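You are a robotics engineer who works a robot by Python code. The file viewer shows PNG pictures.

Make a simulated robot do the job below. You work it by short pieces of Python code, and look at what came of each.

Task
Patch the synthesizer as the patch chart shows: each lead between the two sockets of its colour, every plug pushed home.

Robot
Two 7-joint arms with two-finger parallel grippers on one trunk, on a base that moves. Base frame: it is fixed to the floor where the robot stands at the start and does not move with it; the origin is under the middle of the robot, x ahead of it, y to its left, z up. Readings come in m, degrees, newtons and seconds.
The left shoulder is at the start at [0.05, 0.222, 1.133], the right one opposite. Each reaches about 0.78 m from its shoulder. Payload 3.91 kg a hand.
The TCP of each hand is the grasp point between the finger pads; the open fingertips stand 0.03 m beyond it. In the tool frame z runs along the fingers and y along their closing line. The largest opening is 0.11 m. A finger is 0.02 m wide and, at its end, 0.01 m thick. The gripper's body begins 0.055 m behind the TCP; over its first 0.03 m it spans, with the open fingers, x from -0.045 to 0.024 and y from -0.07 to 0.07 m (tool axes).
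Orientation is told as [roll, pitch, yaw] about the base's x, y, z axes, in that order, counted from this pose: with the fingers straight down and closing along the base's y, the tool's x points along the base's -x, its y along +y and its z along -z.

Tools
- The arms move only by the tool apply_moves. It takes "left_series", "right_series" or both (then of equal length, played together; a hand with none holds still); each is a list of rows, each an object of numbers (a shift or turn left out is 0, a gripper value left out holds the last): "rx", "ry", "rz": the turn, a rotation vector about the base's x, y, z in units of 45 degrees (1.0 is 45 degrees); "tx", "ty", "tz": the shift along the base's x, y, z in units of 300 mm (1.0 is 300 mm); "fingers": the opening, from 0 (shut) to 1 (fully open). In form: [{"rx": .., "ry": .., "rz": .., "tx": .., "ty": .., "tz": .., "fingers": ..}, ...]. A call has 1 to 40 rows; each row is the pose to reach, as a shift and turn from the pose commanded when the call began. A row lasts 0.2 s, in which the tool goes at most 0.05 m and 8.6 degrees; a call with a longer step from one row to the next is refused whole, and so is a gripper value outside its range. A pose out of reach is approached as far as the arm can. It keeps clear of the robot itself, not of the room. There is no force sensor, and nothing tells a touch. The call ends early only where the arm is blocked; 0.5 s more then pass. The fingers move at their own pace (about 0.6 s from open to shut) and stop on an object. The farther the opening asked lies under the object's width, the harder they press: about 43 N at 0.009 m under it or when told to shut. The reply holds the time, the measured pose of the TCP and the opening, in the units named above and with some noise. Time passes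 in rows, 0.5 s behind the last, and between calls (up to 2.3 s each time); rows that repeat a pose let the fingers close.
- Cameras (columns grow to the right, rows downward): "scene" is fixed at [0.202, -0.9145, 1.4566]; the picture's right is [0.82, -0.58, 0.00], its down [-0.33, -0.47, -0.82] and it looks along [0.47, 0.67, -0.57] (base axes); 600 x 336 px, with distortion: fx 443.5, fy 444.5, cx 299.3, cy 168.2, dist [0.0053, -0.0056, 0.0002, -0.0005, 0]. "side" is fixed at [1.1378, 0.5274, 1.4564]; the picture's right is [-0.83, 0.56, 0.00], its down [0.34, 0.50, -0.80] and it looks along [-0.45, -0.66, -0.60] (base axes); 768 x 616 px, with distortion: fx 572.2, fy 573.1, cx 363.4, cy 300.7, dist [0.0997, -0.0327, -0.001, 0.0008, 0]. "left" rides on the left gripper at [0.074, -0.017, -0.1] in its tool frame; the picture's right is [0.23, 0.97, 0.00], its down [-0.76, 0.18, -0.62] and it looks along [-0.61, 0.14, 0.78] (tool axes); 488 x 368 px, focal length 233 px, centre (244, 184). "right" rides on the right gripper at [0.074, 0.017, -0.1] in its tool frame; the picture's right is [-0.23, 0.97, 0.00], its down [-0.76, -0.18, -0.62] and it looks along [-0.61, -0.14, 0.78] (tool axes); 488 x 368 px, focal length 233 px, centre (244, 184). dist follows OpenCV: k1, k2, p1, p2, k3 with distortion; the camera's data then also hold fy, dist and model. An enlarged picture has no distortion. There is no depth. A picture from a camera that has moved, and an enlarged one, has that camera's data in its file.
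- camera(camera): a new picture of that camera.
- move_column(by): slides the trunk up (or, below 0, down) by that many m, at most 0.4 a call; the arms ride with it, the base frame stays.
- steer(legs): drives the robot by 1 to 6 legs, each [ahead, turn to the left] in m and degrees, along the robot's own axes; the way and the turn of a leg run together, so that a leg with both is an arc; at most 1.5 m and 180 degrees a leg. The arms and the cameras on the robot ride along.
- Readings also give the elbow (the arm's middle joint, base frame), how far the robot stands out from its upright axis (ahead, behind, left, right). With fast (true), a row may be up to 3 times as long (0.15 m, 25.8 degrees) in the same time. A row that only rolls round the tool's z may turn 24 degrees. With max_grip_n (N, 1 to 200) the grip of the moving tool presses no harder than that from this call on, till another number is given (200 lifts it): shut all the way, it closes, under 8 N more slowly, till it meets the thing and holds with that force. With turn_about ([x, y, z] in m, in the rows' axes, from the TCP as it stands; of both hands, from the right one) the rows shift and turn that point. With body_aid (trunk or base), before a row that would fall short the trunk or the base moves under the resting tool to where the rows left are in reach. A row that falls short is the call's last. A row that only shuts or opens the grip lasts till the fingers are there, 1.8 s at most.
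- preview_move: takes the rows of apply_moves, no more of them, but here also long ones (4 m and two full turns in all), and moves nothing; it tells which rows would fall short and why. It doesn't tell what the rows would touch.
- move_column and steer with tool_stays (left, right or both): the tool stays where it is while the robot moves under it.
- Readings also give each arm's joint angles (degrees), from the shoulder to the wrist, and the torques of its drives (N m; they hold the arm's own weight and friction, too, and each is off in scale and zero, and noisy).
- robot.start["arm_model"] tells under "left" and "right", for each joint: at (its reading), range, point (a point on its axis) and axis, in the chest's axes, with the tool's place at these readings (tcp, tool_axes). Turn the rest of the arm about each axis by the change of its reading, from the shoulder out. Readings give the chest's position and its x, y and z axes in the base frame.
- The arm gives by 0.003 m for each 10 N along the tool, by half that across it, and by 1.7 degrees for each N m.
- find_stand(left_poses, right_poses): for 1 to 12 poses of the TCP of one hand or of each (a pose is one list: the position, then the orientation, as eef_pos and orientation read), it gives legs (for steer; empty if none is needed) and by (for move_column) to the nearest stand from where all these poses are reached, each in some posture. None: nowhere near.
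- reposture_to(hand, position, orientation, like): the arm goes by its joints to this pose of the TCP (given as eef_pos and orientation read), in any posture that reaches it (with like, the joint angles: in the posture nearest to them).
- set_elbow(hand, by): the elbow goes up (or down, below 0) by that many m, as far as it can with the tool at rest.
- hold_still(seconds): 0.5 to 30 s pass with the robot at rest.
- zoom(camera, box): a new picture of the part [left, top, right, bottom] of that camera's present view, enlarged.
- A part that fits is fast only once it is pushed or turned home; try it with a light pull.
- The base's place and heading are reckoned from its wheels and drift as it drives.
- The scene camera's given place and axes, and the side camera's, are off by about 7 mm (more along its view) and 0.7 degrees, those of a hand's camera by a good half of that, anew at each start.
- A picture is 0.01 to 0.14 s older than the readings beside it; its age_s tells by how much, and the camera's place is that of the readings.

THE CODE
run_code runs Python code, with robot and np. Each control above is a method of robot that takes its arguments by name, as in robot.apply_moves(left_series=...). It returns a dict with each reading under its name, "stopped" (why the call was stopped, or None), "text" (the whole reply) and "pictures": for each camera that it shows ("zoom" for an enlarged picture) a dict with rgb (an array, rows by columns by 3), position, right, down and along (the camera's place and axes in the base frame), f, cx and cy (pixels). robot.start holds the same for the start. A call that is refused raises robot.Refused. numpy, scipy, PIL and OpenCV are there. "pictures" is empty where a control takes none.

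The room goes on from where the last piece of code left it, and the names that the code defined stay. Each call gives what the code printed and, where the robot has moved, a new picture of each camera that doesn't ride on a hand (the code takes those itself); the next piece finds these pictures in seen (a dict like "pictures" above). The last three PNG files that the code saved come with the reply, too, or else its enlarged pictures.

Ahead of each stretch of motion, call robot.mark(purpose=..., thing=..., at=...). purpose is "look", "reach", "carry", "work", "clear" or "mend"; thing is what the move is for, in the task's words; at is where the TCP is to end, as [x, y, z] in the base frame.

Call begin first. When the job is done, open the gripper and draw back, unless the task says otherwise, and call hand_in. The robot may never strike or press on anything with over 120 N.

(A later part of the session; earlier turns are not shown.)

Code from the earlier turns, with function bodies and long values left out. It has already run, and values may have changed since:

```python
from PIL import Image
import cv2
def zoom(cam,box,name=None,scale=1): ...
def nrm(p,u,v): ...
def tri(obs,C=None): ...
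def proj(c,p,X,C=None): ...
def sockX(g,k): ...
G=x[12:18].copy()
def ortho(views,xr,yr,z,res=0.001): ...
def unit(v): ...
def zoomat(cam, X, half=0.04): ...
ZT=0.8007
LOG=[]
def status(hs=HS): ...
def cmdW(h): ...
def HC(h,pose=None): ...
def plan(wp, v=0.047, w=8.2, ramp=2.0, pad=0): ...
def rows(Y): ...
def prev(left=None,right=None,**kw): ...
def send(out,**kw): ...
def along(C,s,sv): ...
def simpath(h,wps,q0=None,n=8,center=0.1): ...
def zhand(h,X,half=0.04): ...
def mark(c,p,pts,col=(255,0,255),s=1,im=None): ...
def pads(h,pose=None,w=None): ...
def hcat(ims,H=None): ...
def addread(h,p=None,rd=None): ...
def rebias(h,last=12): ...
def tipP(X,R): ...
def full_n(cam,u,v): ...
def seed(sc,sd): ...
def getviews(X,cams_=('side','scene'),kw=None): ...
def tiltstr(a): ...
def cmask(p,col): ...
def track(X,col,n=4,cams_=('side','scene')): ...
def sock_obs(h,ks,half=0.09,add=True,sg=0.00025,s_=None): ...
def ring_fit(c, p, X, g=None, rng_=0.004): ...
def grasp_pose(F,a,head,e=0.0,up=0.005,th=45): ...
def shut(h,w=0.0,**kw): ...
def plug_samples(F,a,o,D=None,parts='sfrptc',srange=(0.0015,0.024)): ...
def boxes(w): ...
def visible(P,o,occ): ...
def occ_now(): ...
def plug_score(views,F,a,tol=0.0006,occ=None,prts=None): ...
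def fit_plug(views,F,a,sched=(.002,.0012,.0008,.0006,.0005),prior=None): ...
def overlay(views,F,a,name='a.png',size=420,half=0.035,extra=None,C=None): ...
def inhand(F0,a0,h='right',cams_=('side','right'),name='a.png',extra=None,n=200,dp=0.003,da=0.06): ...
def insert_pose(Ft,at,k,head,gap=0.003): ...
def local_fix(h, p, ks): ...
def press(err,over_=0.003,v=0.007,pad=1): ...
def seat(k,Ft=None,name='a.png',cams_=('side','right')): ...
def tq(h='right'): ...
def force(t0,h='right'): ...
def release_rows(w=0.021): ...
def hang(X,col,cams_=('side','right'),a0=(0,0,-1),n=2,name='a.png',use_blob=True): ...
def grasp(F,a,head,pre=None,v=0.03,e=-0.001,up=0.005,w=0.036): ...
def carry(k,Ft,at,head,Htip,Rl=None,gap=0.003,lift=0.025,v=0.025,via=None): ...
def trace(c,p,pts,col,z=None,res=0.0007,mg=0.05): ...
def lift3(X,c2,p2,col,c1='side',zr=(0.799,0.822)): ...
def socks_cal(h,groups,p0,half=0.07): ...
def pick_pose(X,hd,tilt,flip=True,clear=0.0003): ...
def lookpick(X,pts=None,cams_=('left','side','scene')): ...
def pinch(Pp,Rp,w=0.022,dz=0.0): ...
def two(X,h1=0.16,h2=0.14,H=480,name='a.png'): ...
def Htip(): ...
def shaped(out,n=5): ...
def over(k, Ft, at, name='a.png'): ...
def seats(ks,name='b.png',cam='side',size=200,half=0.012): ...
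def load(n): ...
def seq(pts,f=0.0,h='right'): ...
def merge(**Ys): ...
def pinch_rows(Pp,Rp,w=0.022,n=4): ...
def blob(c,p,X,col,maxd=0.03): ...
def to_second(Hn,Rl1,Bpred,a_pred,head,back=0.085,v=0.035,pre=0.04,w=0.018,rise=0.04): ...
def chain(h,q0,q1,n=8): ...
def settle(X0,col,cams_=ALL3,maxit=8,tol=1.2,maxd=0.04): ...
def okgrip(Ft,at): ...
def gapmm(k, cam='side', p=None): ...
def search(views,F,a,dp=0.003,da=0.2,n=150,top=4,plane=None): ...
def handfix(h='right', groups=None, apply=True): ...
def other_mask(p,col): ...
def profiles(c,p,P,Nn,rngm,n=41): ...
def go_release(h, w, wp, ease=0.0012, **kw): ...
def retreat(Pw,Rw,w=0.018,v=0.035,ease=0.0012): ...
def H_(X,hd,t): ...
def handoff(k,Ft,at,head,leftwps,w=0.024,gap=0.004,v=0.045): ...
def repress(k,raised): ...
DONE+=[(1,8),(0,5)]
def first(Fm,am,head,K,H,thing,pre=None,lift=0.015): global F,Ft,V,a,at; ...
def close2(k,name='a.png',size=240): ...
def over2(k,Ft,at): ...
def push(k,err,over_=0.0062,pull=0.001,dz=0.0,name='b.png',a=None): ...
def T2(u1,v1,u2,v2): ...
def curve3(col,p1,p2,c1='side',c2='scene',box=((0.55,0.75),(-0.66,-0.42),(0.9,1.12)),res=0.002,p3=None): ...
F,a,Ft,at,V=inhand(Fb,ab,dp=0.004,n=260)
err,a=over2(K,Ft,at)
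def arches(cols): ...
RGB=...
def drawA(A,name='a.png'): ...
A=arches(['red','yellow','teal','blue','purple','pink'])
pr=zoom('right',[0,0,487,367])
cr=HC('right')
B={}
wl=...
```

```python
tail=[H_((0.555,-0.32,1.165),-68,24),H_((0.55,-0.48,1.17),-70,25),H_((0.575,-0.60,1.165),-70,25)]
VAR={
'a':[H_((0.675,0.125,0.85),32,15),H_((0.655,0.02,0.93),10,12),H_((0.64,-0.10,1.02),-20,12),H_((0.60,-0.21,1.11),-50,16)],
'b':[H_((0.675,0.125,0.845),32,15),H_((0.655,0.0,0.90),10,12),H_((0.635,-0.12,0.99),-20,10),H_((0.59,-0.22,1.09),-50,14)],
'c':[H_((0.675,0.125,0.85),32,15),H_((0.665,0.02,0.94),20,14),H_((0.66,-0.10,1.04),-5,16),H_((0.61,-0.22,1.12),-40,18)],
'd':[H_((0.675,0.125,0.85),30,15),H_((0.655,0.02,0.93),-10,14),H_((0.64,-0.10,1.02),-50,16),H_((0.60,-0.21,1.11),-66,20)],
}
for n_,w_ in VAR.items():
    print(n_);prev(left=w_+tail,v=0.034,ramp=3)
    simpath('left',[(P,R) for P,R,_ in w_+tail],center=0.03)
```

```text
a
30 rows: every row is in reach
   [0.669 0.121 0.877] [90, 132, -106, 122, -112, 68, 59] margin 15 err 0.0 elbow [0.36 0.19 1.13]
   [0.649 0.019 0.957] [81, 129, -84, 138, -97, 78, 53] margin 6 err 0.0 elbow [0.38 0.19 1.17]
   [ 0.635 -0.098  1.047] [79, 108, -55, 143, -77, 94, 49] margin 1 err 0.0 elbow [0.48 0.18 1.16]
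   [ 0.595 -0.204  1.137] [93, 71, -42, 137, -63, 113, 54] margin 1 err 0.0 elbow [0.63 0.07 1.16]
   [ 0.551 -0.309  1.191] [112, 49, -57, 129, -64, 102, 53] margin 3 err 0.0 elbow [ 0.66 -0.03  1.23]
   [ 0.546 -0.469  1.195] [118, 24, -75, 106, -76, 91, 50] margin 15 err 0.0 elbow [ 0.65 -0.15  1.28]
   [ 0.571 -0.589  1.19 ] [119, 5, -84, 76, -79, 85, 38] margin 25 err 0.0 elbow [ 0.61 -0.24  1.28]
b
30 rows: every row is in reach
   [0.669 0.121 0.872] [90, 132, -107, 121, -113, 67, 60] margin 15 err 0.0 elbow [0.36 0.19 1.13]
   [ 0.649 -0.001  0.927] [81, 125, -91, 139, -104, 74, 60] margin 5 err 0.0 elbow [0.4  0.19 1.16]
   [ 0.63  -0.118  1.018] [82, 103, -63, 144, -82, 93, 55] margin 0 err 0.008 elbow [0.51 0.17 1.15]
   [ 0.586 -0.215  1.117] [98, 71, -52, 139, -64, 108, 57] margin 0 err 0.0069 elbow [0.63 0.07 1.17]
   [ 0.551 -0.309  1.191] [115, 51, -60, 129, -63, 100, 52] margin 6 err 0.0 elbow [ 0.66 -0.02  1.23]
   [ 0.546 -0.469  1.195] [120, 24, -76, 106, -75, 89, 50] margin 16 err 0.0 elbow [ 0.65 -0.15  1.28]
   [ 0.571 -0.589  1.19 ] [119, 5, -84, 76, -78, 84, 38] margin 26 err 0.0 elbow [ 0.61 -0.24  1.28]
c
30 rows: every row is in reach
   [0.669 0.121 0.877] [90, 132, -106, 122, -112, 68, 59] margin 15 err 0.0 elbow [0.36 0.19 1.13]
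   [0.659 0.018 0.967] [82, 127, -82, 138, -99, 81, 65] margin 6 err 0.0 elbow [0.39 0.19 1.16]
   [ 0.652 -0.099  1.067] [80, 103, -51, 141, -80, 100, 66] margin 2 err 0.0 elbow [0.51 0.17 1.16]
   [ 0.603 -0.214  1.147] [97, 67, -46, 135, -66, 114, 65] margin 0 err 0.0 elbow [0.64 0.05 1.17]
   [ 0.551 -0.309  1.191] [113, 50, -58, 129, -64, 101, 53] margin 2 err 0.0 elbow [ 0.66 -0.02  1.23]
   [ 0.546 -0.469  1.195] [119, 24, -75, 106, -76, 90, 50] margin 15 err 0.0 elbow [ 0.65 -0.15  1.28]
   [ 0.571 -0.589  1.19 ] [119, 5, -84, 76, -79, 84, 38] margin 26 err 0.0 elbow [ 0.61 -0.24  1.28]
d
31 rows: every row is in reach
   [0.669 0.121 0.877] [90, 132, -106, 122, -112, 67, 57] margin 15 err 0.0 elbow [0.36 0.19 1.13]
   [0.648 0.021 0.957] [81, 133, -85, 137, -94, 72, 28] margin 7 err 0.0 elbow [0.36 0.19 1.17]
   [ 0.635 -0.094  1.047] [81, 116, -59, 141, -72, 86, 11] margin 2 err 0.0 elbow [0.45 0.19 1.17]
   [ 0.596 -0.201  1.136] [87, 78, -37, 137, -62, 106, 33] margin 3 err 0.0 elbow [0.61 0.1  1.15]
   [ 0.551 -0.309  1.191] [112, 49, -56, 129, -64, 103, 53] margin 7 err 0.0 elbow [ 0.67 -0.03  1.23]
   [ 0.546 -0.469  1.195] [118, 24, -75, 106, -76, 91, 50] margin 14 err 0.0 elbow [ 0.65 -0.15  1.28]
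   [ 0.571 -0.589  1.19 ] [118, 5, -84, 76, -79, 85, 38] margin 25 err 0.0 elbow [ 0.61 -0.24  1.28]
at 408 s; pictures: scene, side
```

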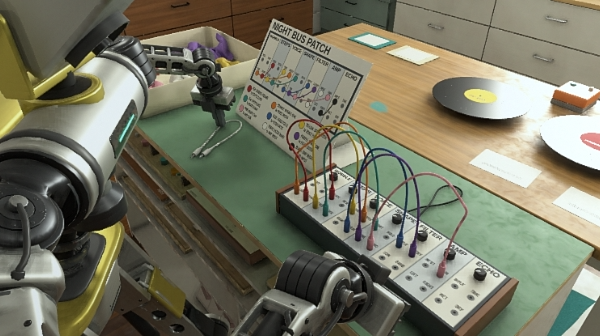

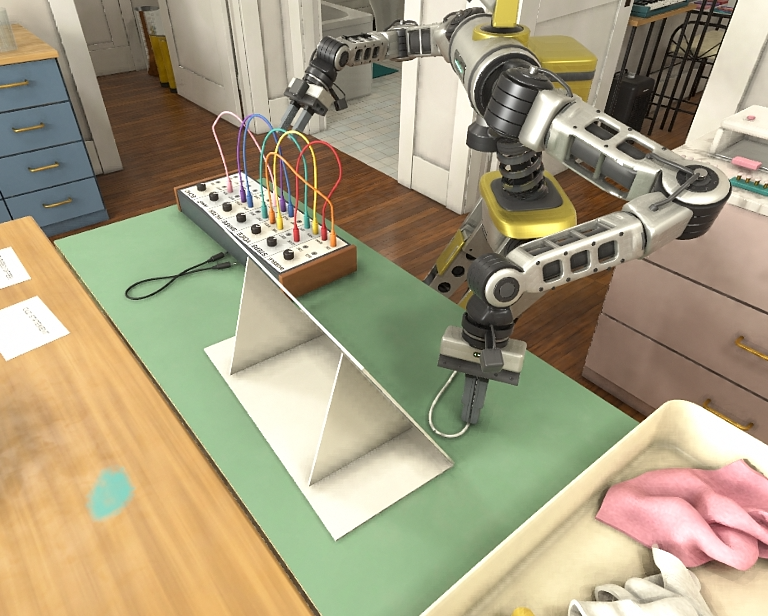

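```python
wl=[H_((0.675,0.125,0.85),32,15),H_((0.66,0.02,0.93),8,12),H_((0.648,-0.10,1.025),-24,12),H_((0.60,-0.21,1.115),-52,17)]+[H_((0.55,-0.32,1.165),-68,24),H_((0.548,-0.48,1.17),-70,25),H_((0.575,-0.60,1.165),-70,25)]
out=shaped(plan({'left':wl},v=0.034,ramp=3))
r=robot.preview_move(left_series=rows(out['left']));print(len(out['left']),r['text'])
if 'every row' in r['text']:
    robot.mark(purpose='carry',thing='white lead to the right hand, in front of the synthesizer',at=wl[-1][0].tolist())
    send(out);status()
    two(np.array([0.585,-0.6,1.04]),0.16,0.15,H=520)
```

```text
34 every row is in reach
left [0.5638, -0.5856, 1.1902] [0.2, 25.1, 109.7] w 0.0009 q [116, 5, -81, 76, -82, 87, 38] elb [ 0.62 -0.24  1.27] dev [-1.3 -0.9 -0.2] [-0.2  0.1 -0. ]
right [0.518, -0.6602, 0.9641] [0.2, -45.1, 7.6] w 0.0352 q [56, 64, -60, 123, 66, -54, 17] elb [ 0.11 -0.76  1.06] dev [-0.7  0.4 -0.9] [ 0.2 -0.1  0.1]
t 414.9 base [0.2269, -0.2639, -33.0] chest z 1.1375
at 416 s; pictures: scene, side, a.png
```

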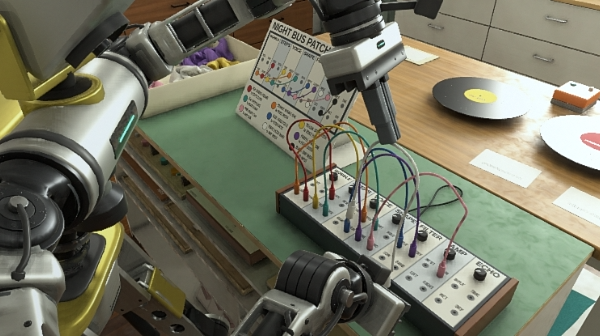

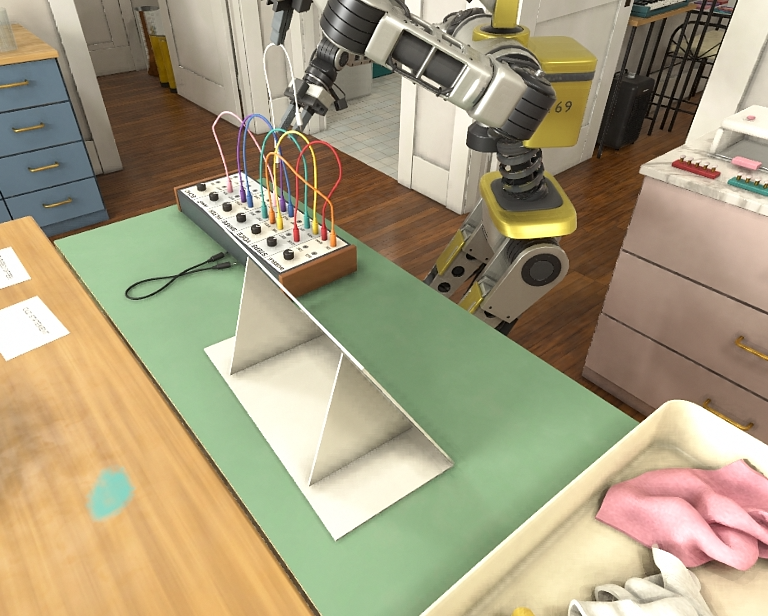

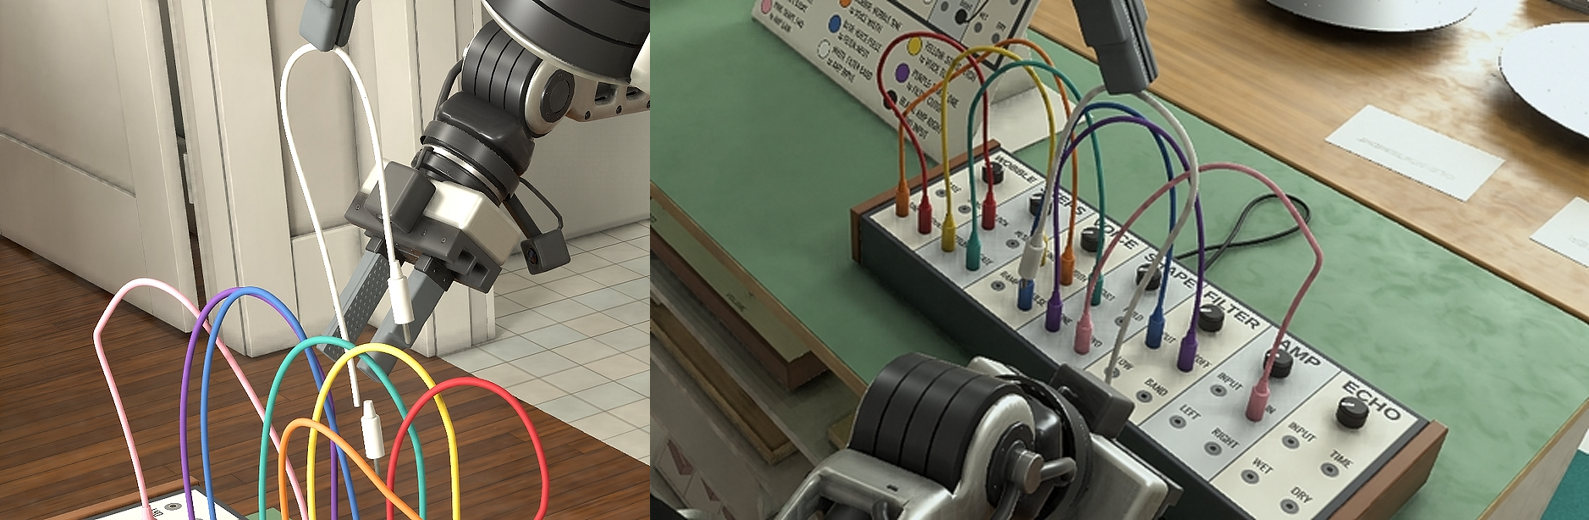

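```python
X0=np.array([0.575,-0.60,0.91])
ims=[]
for i in range(3):
    ims.append(np.hstack([cv2.resize(np.asarray(zoomat(c,X0,0.06)['rgb'],np.uint8),(400,320)) for c in('side','scene','right')]))
Image.fromarray(np.vstack(ims)).save('a.png')
```

```text
at 424 s; pictures: a.png
```

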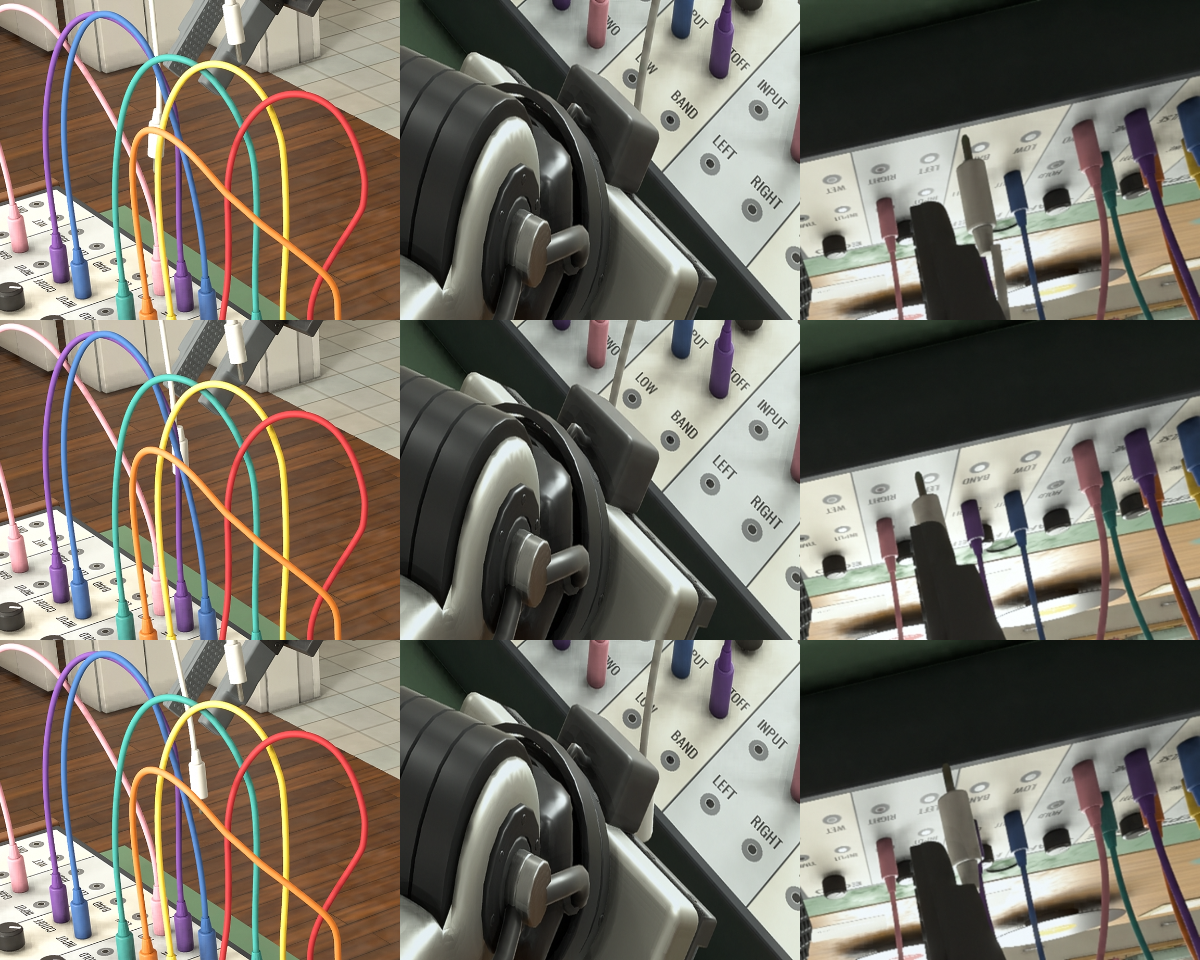

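```python
X0=np.array([0.575,-0.61,0.92])
def film(X0,n=4,cams_=('side','right'),half=0.05,name='a.png',sz=(330,260)):
    ims=[]
    for i in range(n):
        ims.append(np.vstack([cv2.resize(np.asarray(zoomat(c,X0,half)['rgb'],np.uint8),sz) for c in cams_]))
    Image.fromarray(np.hstack(ims)).save(name)
film(X0,5)
```

```text
at 432 s; pictures: a.png
```

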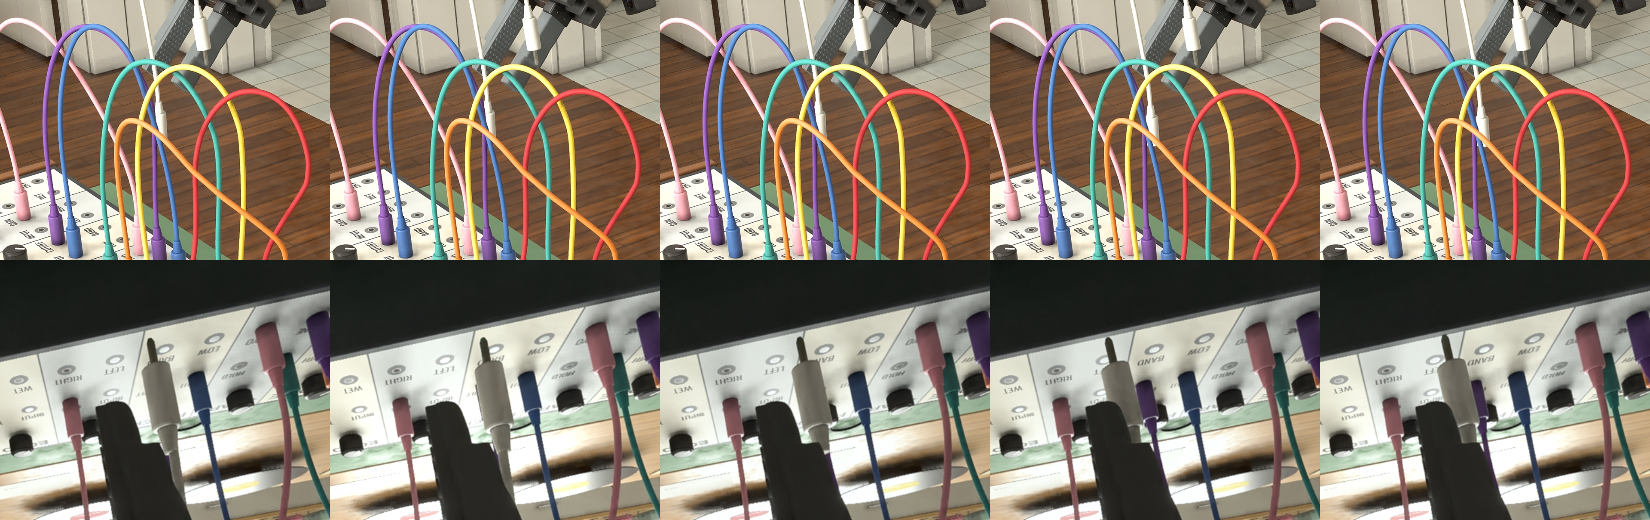

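```python
film(X0,6,half=0.035,sz=(280,220))
```

```text
at 435 s; pictures: a.png
```

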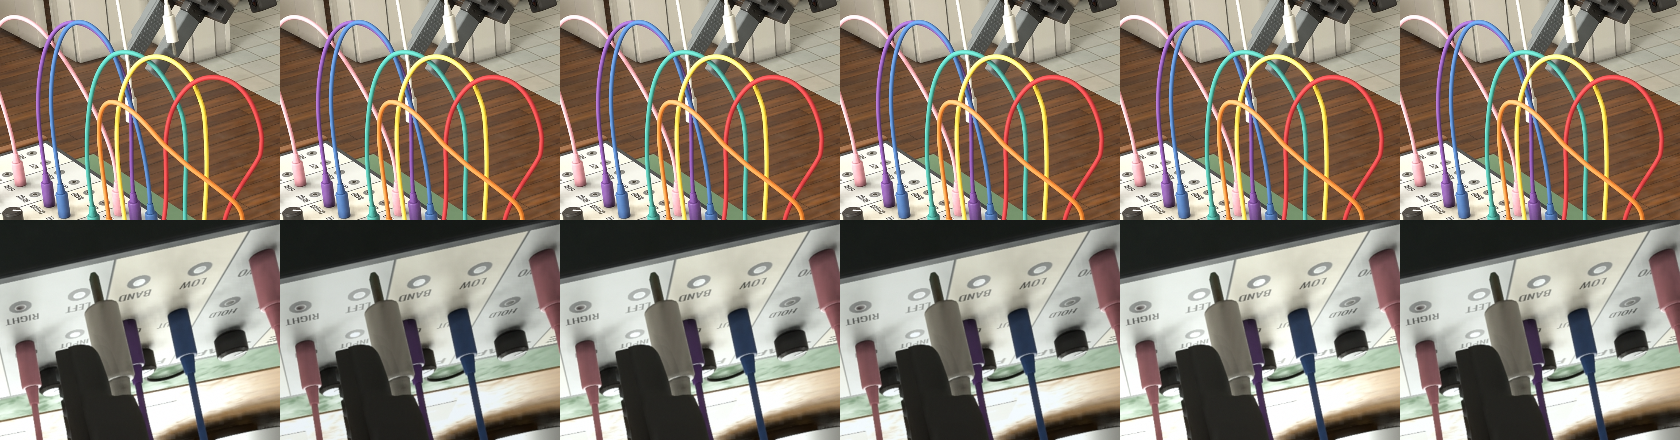

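```python
handfix()
p1=zoomat('side',X0,0.035);p2=zoomat('right',X0,0.035);addread('right',p2);cr=HC('right')
def uvn(p,u,v,sz): 
    h,w=p['rgb'].shape[:2];return nrm(p,u*w/sz[0],v*h/sz[1])
Xc,e=tri([('side',uvn(p1,130,109,(280,220))),(cr,uvn(p2,109,118,(280,220)))]);print(Xc,e,Htip())
Fm,am=hang(Xc,'white',('side','right'),use_blob=False)
```

```text
sockets 9 hand shift mm [ 0.7  0.8 -0.4] turn deg [-0.03 -0.02 -0.05] rms 0.41
[ 0.58242853 -0.61985616  0.91838816] 0.0012502692032254428 [ 0.575 -0.6    1.165]
plug [ 0.5834 -0.6186  0.9065] tilt x 3.6 y -1.1 score 18.4
at 435 s; pictures: a.png
```

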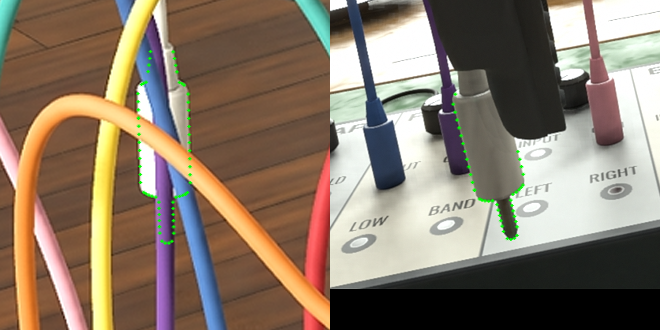

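```python
K=(1,10);head=3
Fm2=Fm+[-0.005,0.0015,-0.0002];am2=unit([0.02,-0.01,-1])
ok=first(Fm2,am2,head,K,None,None,pre=0.04);print(ok)
```

```text
right [0.5569, -0.6158, 0.9392] [-1.2, -46.0, 3.8] w 0.0105 q [55, 52, -64, 123, 47, -60, 33] elb [ 0.17 -0.75  1.03] dev [-0.6 -2.5  0.1] [-0.2  0.1  0.3]
t 436.7 base [0.2269, -0.2639, -33.0] chest z 1.1389
sockets 8 hand shift mm [-0.3 -1.   0.3] turn deg [-0.22 -0.    0.12] rms 0.4
plug [ 0.5727 -0.618   0.9085] tilt x 1.6 y -0.8 score 17.6 in tool [15.6  0.5 28.3] ay -0.000 pitch 44.5
finger above face 2.9 mm, axis ahead -5.5 mm
False
at 437 s; pictures: scene, side, c.png
```

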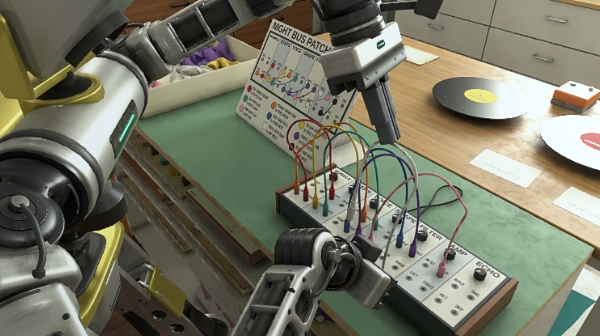

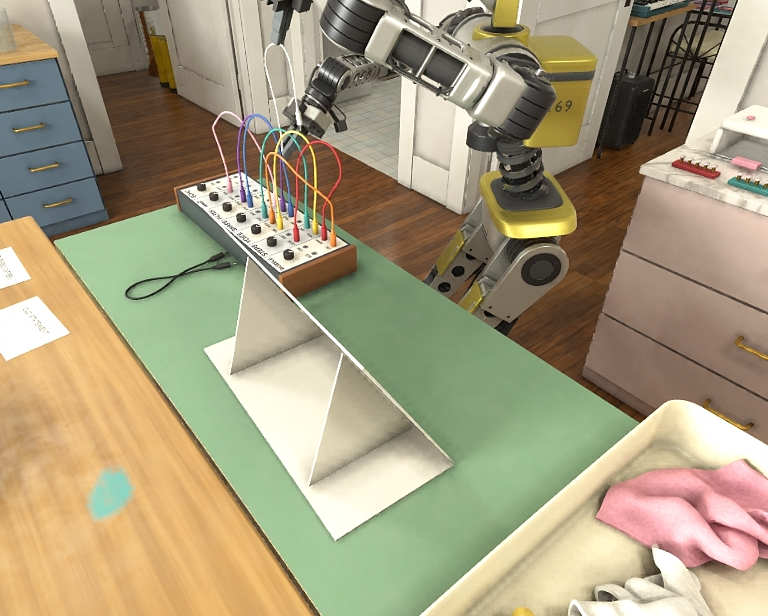

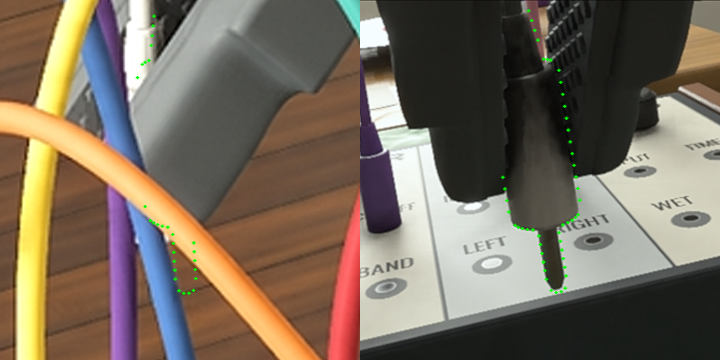

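```python
P,R=cmdW('right')
res=[]
for dx in (0.0,0.003,0.006,0.009):
    Fg=np.array([0.5727+dx,-0.618,0.9085-0.4*dx])
    F_,a_=fit_plug(V[1:],Fg,a,sched=(.0012,.0008,.0006,.0005),prior=lambda F,a:[(F-P)@R[:,1]*1.5,(a@R[:,1])*0.15])
    sc=plug_score(V[1:],F_,a_,0.0003);res.append((sc,F_,a_));print(F_.round(4),tiltstr(a_),round(sc,1),((F_-P)@R*1000).round(1))
sc,F,a=max(res,key=lambda t:t[0]);Ft,at=(F-P)@R,a@R;okgrip(Ft,at)
overlay(V,F,a,'a.png',size=500,half=0.03)
```

```text
[ 0.5778 -0.6182  0.9063] tilt x 3.4 y -0.7 22.4 [13.6 -0.  33.5]
[ 0.578  -0.6182  0.9062] tilt x 3.1 y -0.7 22.4 [13.6 -0.  33.7]
[ 0.5783 -0.6183  0.9061] tilt x 3.3 y -0.7 22.1 [13.5 -0.1 34. ]
[ 0.5784 -0.6183  0.906 ] tilt x 3.5 y -0.7 22.1 [13.4 -0.1 34.1]
finger above face 5.3 mm, axis ahead -0.3 mm
at 437 s; pictures: a.png
```

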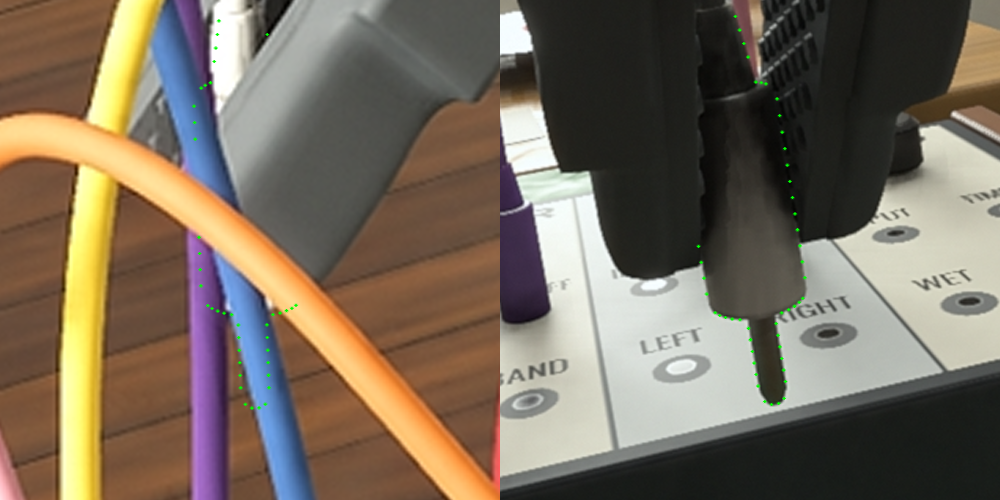

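```python
Pi,Ri=insert_pose(Ft,at,K,2,0.004)
robot.mark(purpose='carry',thing='first plug of the white lead to AMP INPUT',at=Pi.tolist())
carry(K,Ft,at,2,(0.63,-0.572,1.085),gap=0.004,lift=0.015)
err,a=over2(K,Ft,at)
two(np.array([0.65,-0.58,0.98]),0.14,0.13,H=480,name='b.png')
```

```text
left [0.6207, -0.5574, 1.1097] [0.2, 25.1, 109.7] w 0.0009 q [107, 16, -85, 87, -88, 79, 36] elb [ 0.66 -0.2   1.23] dev [ 0.4 -0.3 -0.7] [-0.2  0.1 -0. ]
right [0.6865, -0.6022, 0.9127] [0.1, -43.1, 1.6] w 0.0105 q [62, 27, -67, 91, 47, -60, 26] elb [ 0.29 -0.71  1.02] dev [-1.7 -0.1  0.4] [ 0.1 -0.1  0. ]
t 438.9 base [0.2269, -0.2639, -33.0] chest z 1.1389
sockets 6 hand shift mm [-1.8  0.3  0.7] turn deg [ 0.01  0.01 -0.03] rms 0.19
plug [ 0.7047 -0.6048  0.8795] tilt x -1.1 y -0.0 score 20.5 in tool [13.7 -0.  33. ] ay -0.000 pitch 44.1
fit err [-2.66  0.31  5.1 ]
hand shift [0.17 0.16 0.12] tip - socket mm [-2.49  0.47  5.21] sockets [(1, 10)] score 19.4 res 0.1
at 441 s; pictures: scene, side, a.png, b.png
```

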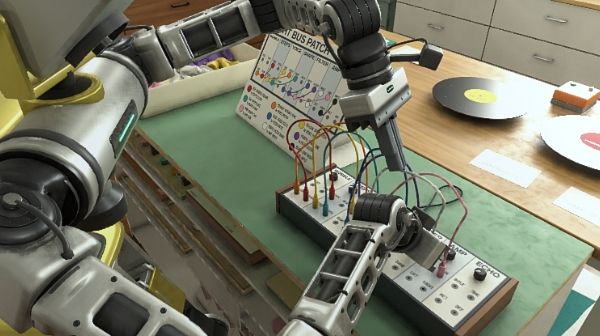

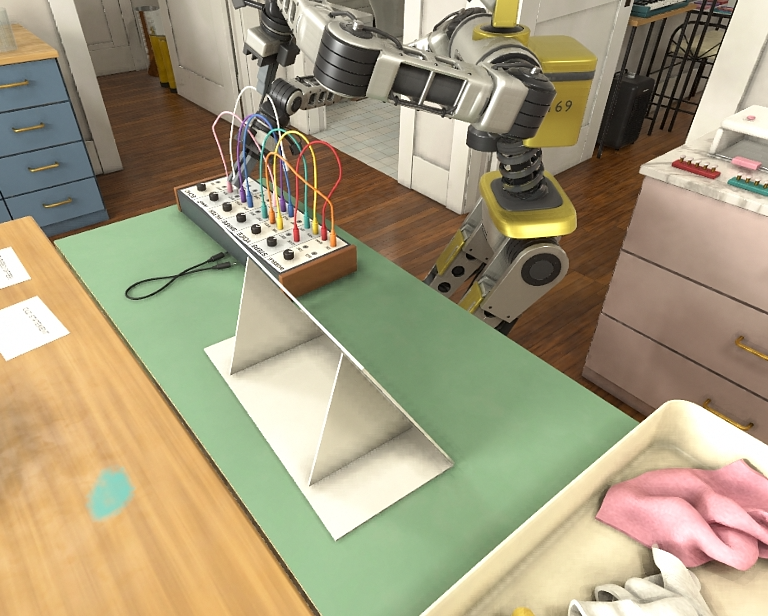

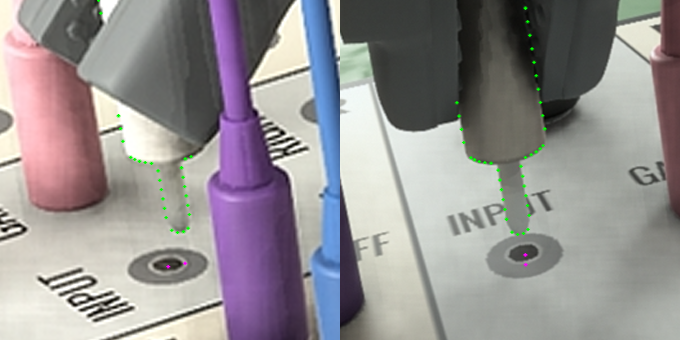

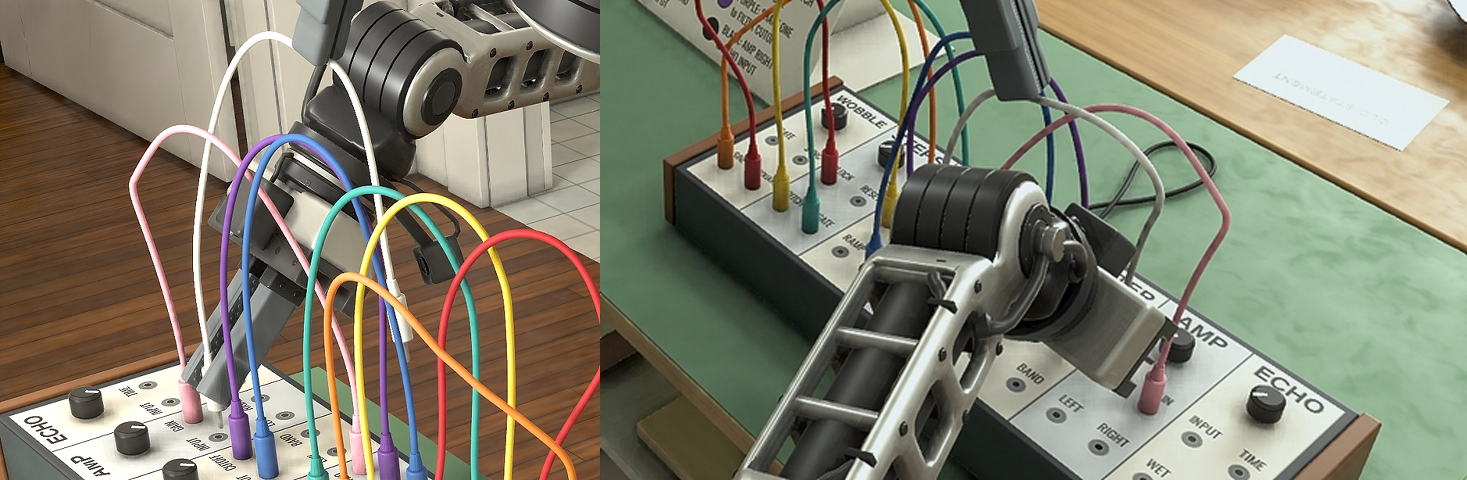

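```python
robot.mark(purpose='work',thing='push the white plug home in AMP INPUT',at=(cmdW('right')[0]+[0.0025,0,-0.019]).tolist())
home=push(K,err,a=a,pull=0.001)
close2(K,'a.png',400)
```

```text
pressed dev [-1.  -0.7  5.5] force [  6.3   0.7 -10.7] gap 0.3
pulled dev [-0.2 -0.8 -1.6] force [ 5.5  0.1 -1.5] w 0.0105 gap 0.3
at 444 s; pictures: scene, side, b.png, a.png
```

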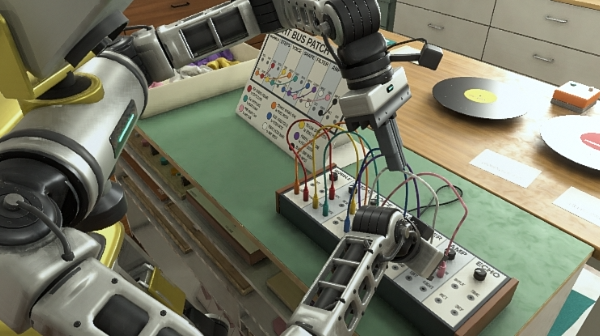

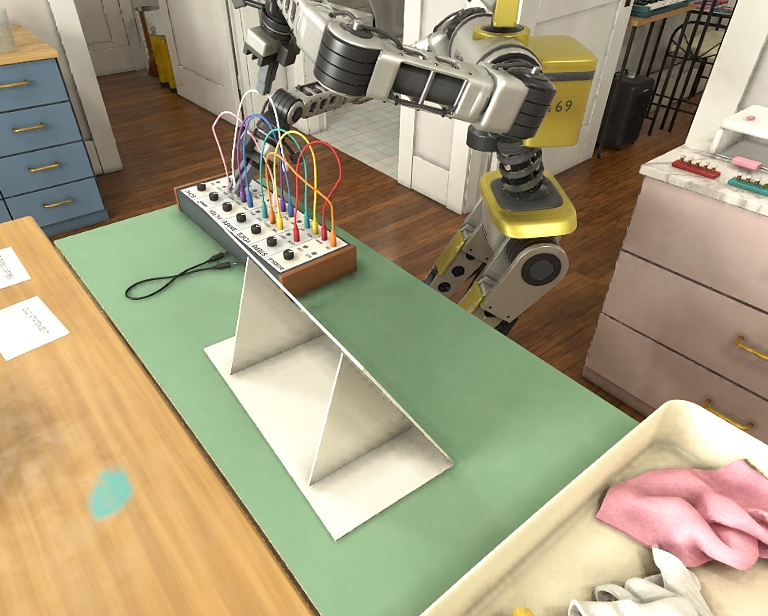

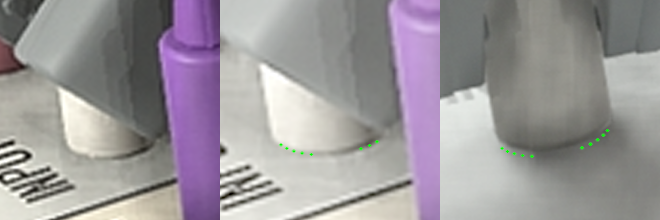

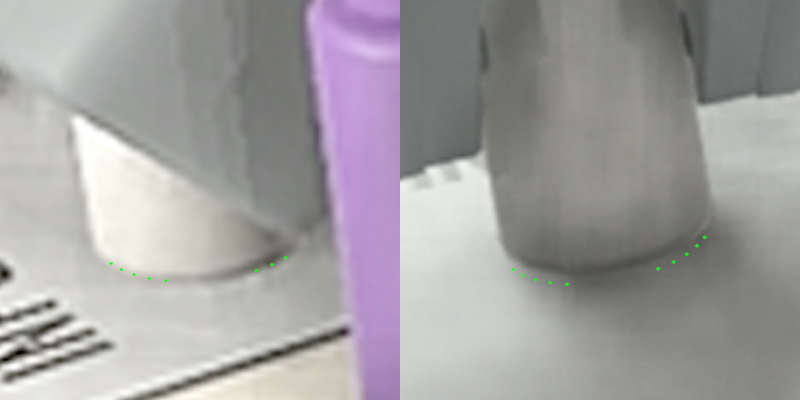

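```python
DONE.append(K)
B0=seed((352,203),(298,103));print(B0,B0-np.array([0.575,-0.60,1.165]))
Hn=np.array([0.625,-0.60,1.09]);Bp=Hn+B0-np.array([0.575,-0.60,1.165]);print(Bp)
Pg,Rg,fwd=grasp_pose(Bp+[0,0,-0.0125],np.array([0,0,-1.]),3)
simpath('right',[(Pg-0.04*fwd,Rg),(Pg,Rg)],center=0.05)
film(np.array([0.61,-0.525,0.95]),2,cams_=('side','right','left'),half=0.05,sz=(400,300))
```

```text
[ 0.55461555 -0.56474331  1.04916452] [-0.02038445  0.03525669 -0.11583548]
[ 0.60461555 -0.56474331  0.97416452]
   [ 0.55  -0.568  0.995] [63, 46, -62, 131, 50, -74, 43] margin 13 err 0.0 elbow [ 0.21 -0.75  1.05]
   [ 0.59  -0.565  0.995] [67, 40, -66, 122, 50, -72, 42] margin 14 err 0.0 elbow [ 0.24 -0.75  1.05]
at 444 s; pictures: a.png
```

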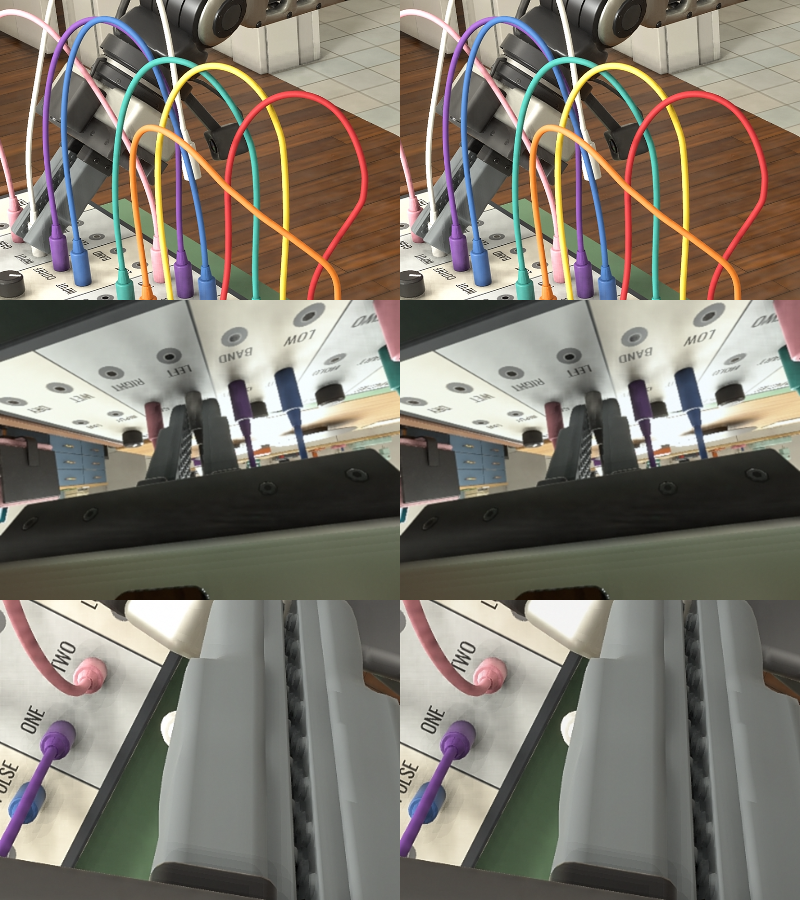

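```python
Bp=np.array([0.606,-0.558,0.962])
to_second(Hn,None,Bp,(0,0,-1),3,back=0.13,rise=0.055)
print(gapmm((1,10)))
film(Bp,4,half=0.045)
```

```text
left [0.6155, -0.5845, 1.1158] [0.0, 25.1, 109.8] w 0.0009 q [108, 10, -85, 80, -88, 80, 35] elb [ 0.65 -0.23  1.23] dev [0.4 0.5 0.4] [-0.1 -0.   0.1]
right [0.5471, -0.5577, 0.9821] [0.4, -44.9, 2.6] w 0.0416 q [61, 45, -63, 131, 47, -73, 43] elb [ 0.21 -0.75  1.04] dev [ 1.  -1.1 -0.5] [0.3 0.1 0.2]
t 447.7 base [0.2269, -0.2639, -33.0] chest z 1.1376
0.4
at 448 s; pictures: scene, side, a.png
```

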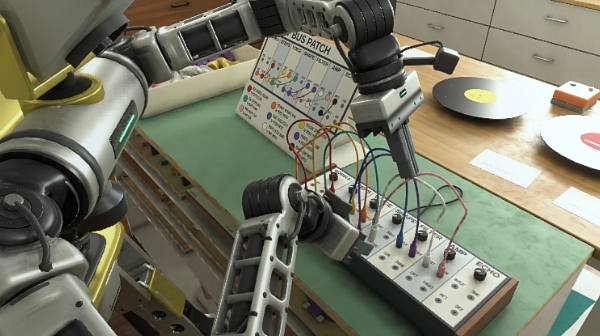

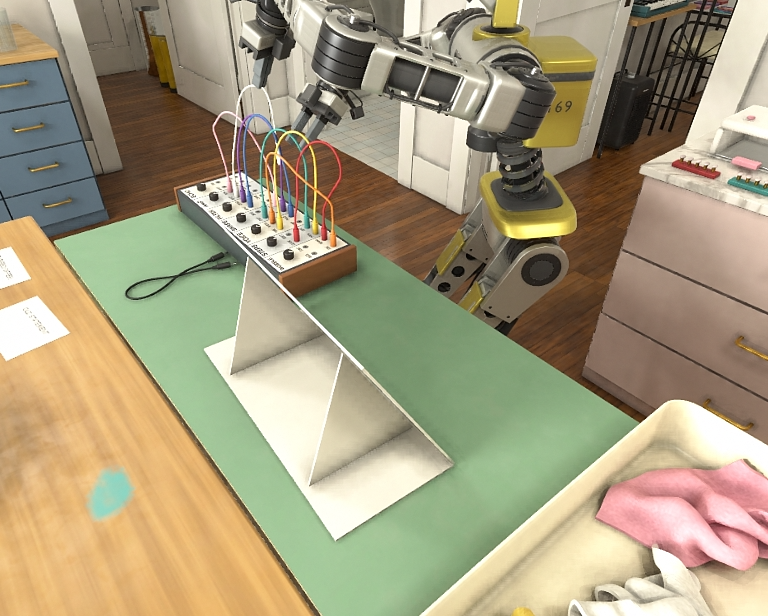

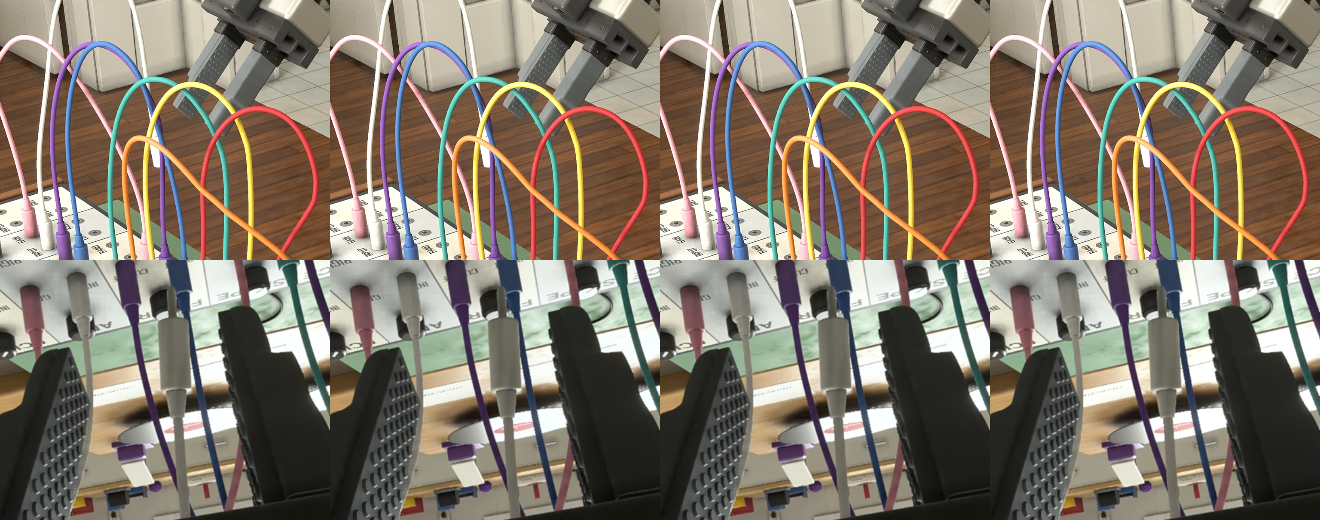

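```python
handfix()
p1=zoomat('side',Bp,0.045);p2=zoomat('right',Bp,0.045);addread('right',p2);cr=HC('right')
Xc,e=tri([('side',uvn(p1,157,153,(330,260))),(cr,uvn(p2,174,93,(330,260)))]);print(Xc,e)
Fb,ab=hang(Xc,'white',('side','right'),use_blob=False)
ps=zoomat('side',np.array([0.9,-0.44,ZT]),0.14);pc=zoomat('scene',np.array([0.9,-0.44,ZT]),0.14)
Image.fromarray(np.hstack([ortho([(c,p)],(0.75,1.05),(-0.58,-0.32),ZT+0.002,res=0.0005) for c,p in(('side',ps),('scene',pc))])).save('b.png')
```

```text
sockets 8 hand shift mm [ 2.5 -0.1 -0.2] turn deg [0.11 0.01 0.02] rms 0.31
[ 0.61932512 -0.55329619  0.94533702] 0.0003501167221960692
plug [ 0.6174 -0.5516  0.9348] tilt x -5.0 y 7.3 score 17.6
at 448 s; pictures: a.png, b.png
```

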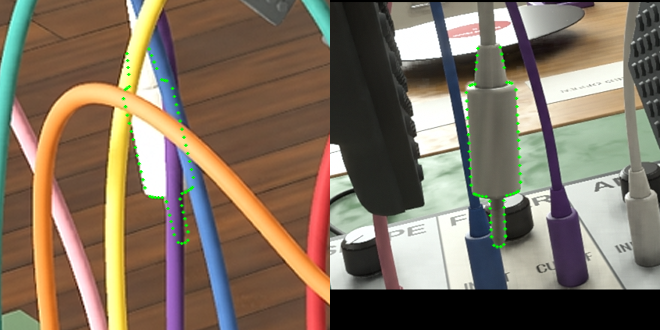

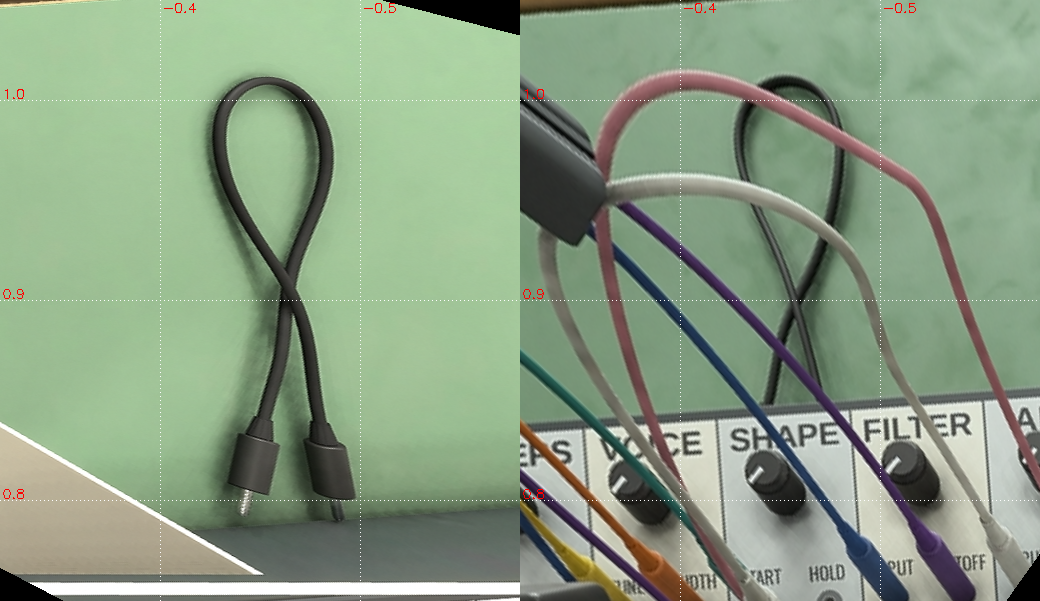

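```python
K=(0,9)
robot.mark(purpose='reach',thing='second plug of the white lead',at=grasp_pose(Fb,ab,3)[0].tolist())
grasp(Fb,ab,3,v=0.025,e=0.0);handfix()
def inhand1(F0,a0,name='a.png'):
    V=getviews(F0-0.003*a0,('side','right'));addread('right',V[1][1]);P,R=cmdW('right');res=[];a0=unit(a0-(a0@R[:,1])*R[:,1]);F0=F0-((F0-P)@R[:,1])*R[:,1];fw=np.cross(R[:,1],-a0)
    for dx in (-0.004,-0.002,0,0.002,0.004):
        for dz in (-0.002,0,0.002):
            F_,a_=fit_plug(V[1:],F0+dx*fw+dz*a0,a0,sched=(.0012,.0008,.0006,.0005),prior=lambda F,a:[(F-P)@R[:,1]*1.5,(a@R[:,1])*0.15])
            res.append((plug_score(V[1:],F_,a_,0.0003),F_,a_))
    res.sort(key=lambda t:-t[0]);sc,F,a=res[0];Ft,at=(F-P)@R,a@R
    print([(round(r[0],1),((r[1]-P)@R*1000).round(1).tolist()) for r in res[:4]]);print('plug',F.round(4),tiltstr(a),'pitch %.1f'%np.degrees(np.arctan2(at[0],at[2])))
    overlay(V,F,a,name,size=400,half=0.03);return F,a,Ft,at,V
F,a,Ft,at,V=inhand1(Fb,ab);print(okgrip(Ft,at))
print('chart corners',seed((372,66),(247,257)),seed((273,19),(342,352)))
C,s,im=trace('side',ps,[(0.841,-0.480),(0.88,-0.475),(0.93,-0.448),(0.98,-0.429),(1.01,-0.455),(0.97,-0.483),(0.93,-0.47),(0.88,-0.461),(0.843,-0.452)],'black')
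print(s[-1]);Image.fromarray(im).resize((im.shape[1]*2,im.shape[0]*2)).save('b.png')
for sv in (0.115,0.125,0.135,s[-1]-0.125):
    X,hd=along(C,s,sv);print(round(sv,3),X.round(4),round(hd,1),lift3(X,'scene',pc,'black'))
```

```text
right [0.5979, -0.5526, 0.9677] [10.2, -40.0, -4.3] w 0.01 q [62, 36, -63, 116, 54, -71, 40] elb [ 0.25 -0.74  1.03] dev [-2.4  0.  -0.9] [ 0.3 -0.   0.2]
t 449.6 base [0.2269, -0.2639, -33.0] chest z 1.1376
sockets 8 hand shift mm [-0.8  1.3  0.1] turn deg [ 0.08 -0.   -0.02] rms 0.23
[(np.float64(21.7), [12.6, 0.0, 33.9]), (np.float64(21.6), [12.6, 0.0, 33.8]), (np.float64(21.6), [12.6, 0.0, 33.9]), (np.float64(21.6), [12.6, 0.0, 33.9])]
plug [ 0.6173 -0.5502  0.9351] tilt x -0.4 y 7.6 pitch 40.5
finger above face 4.8 mm, axis ahead 0.3 mm
True
chart corners [ 0.91233607 -0.16813442  1.02212801] [0.90557887 0.16981812 1.06930396]
0.5056266750862352
0.115 [ 0.9474 -0.4382  0.8027] 25.8 None
0.125 [ 0.9566 -0.4344  0.8027] 21.1 None
0.135 [ 0.966  -0.431   0.8027] 17.0 [ 0.96590583 -0.43175247  0.8022    ]
0.381 [ 0.9648 -0.4815  0.8027] 171.0 [ 0.96500319 -0.48037794  0.8034    ]
at 450 s; pictures: scene, side, a.png, b.png
```

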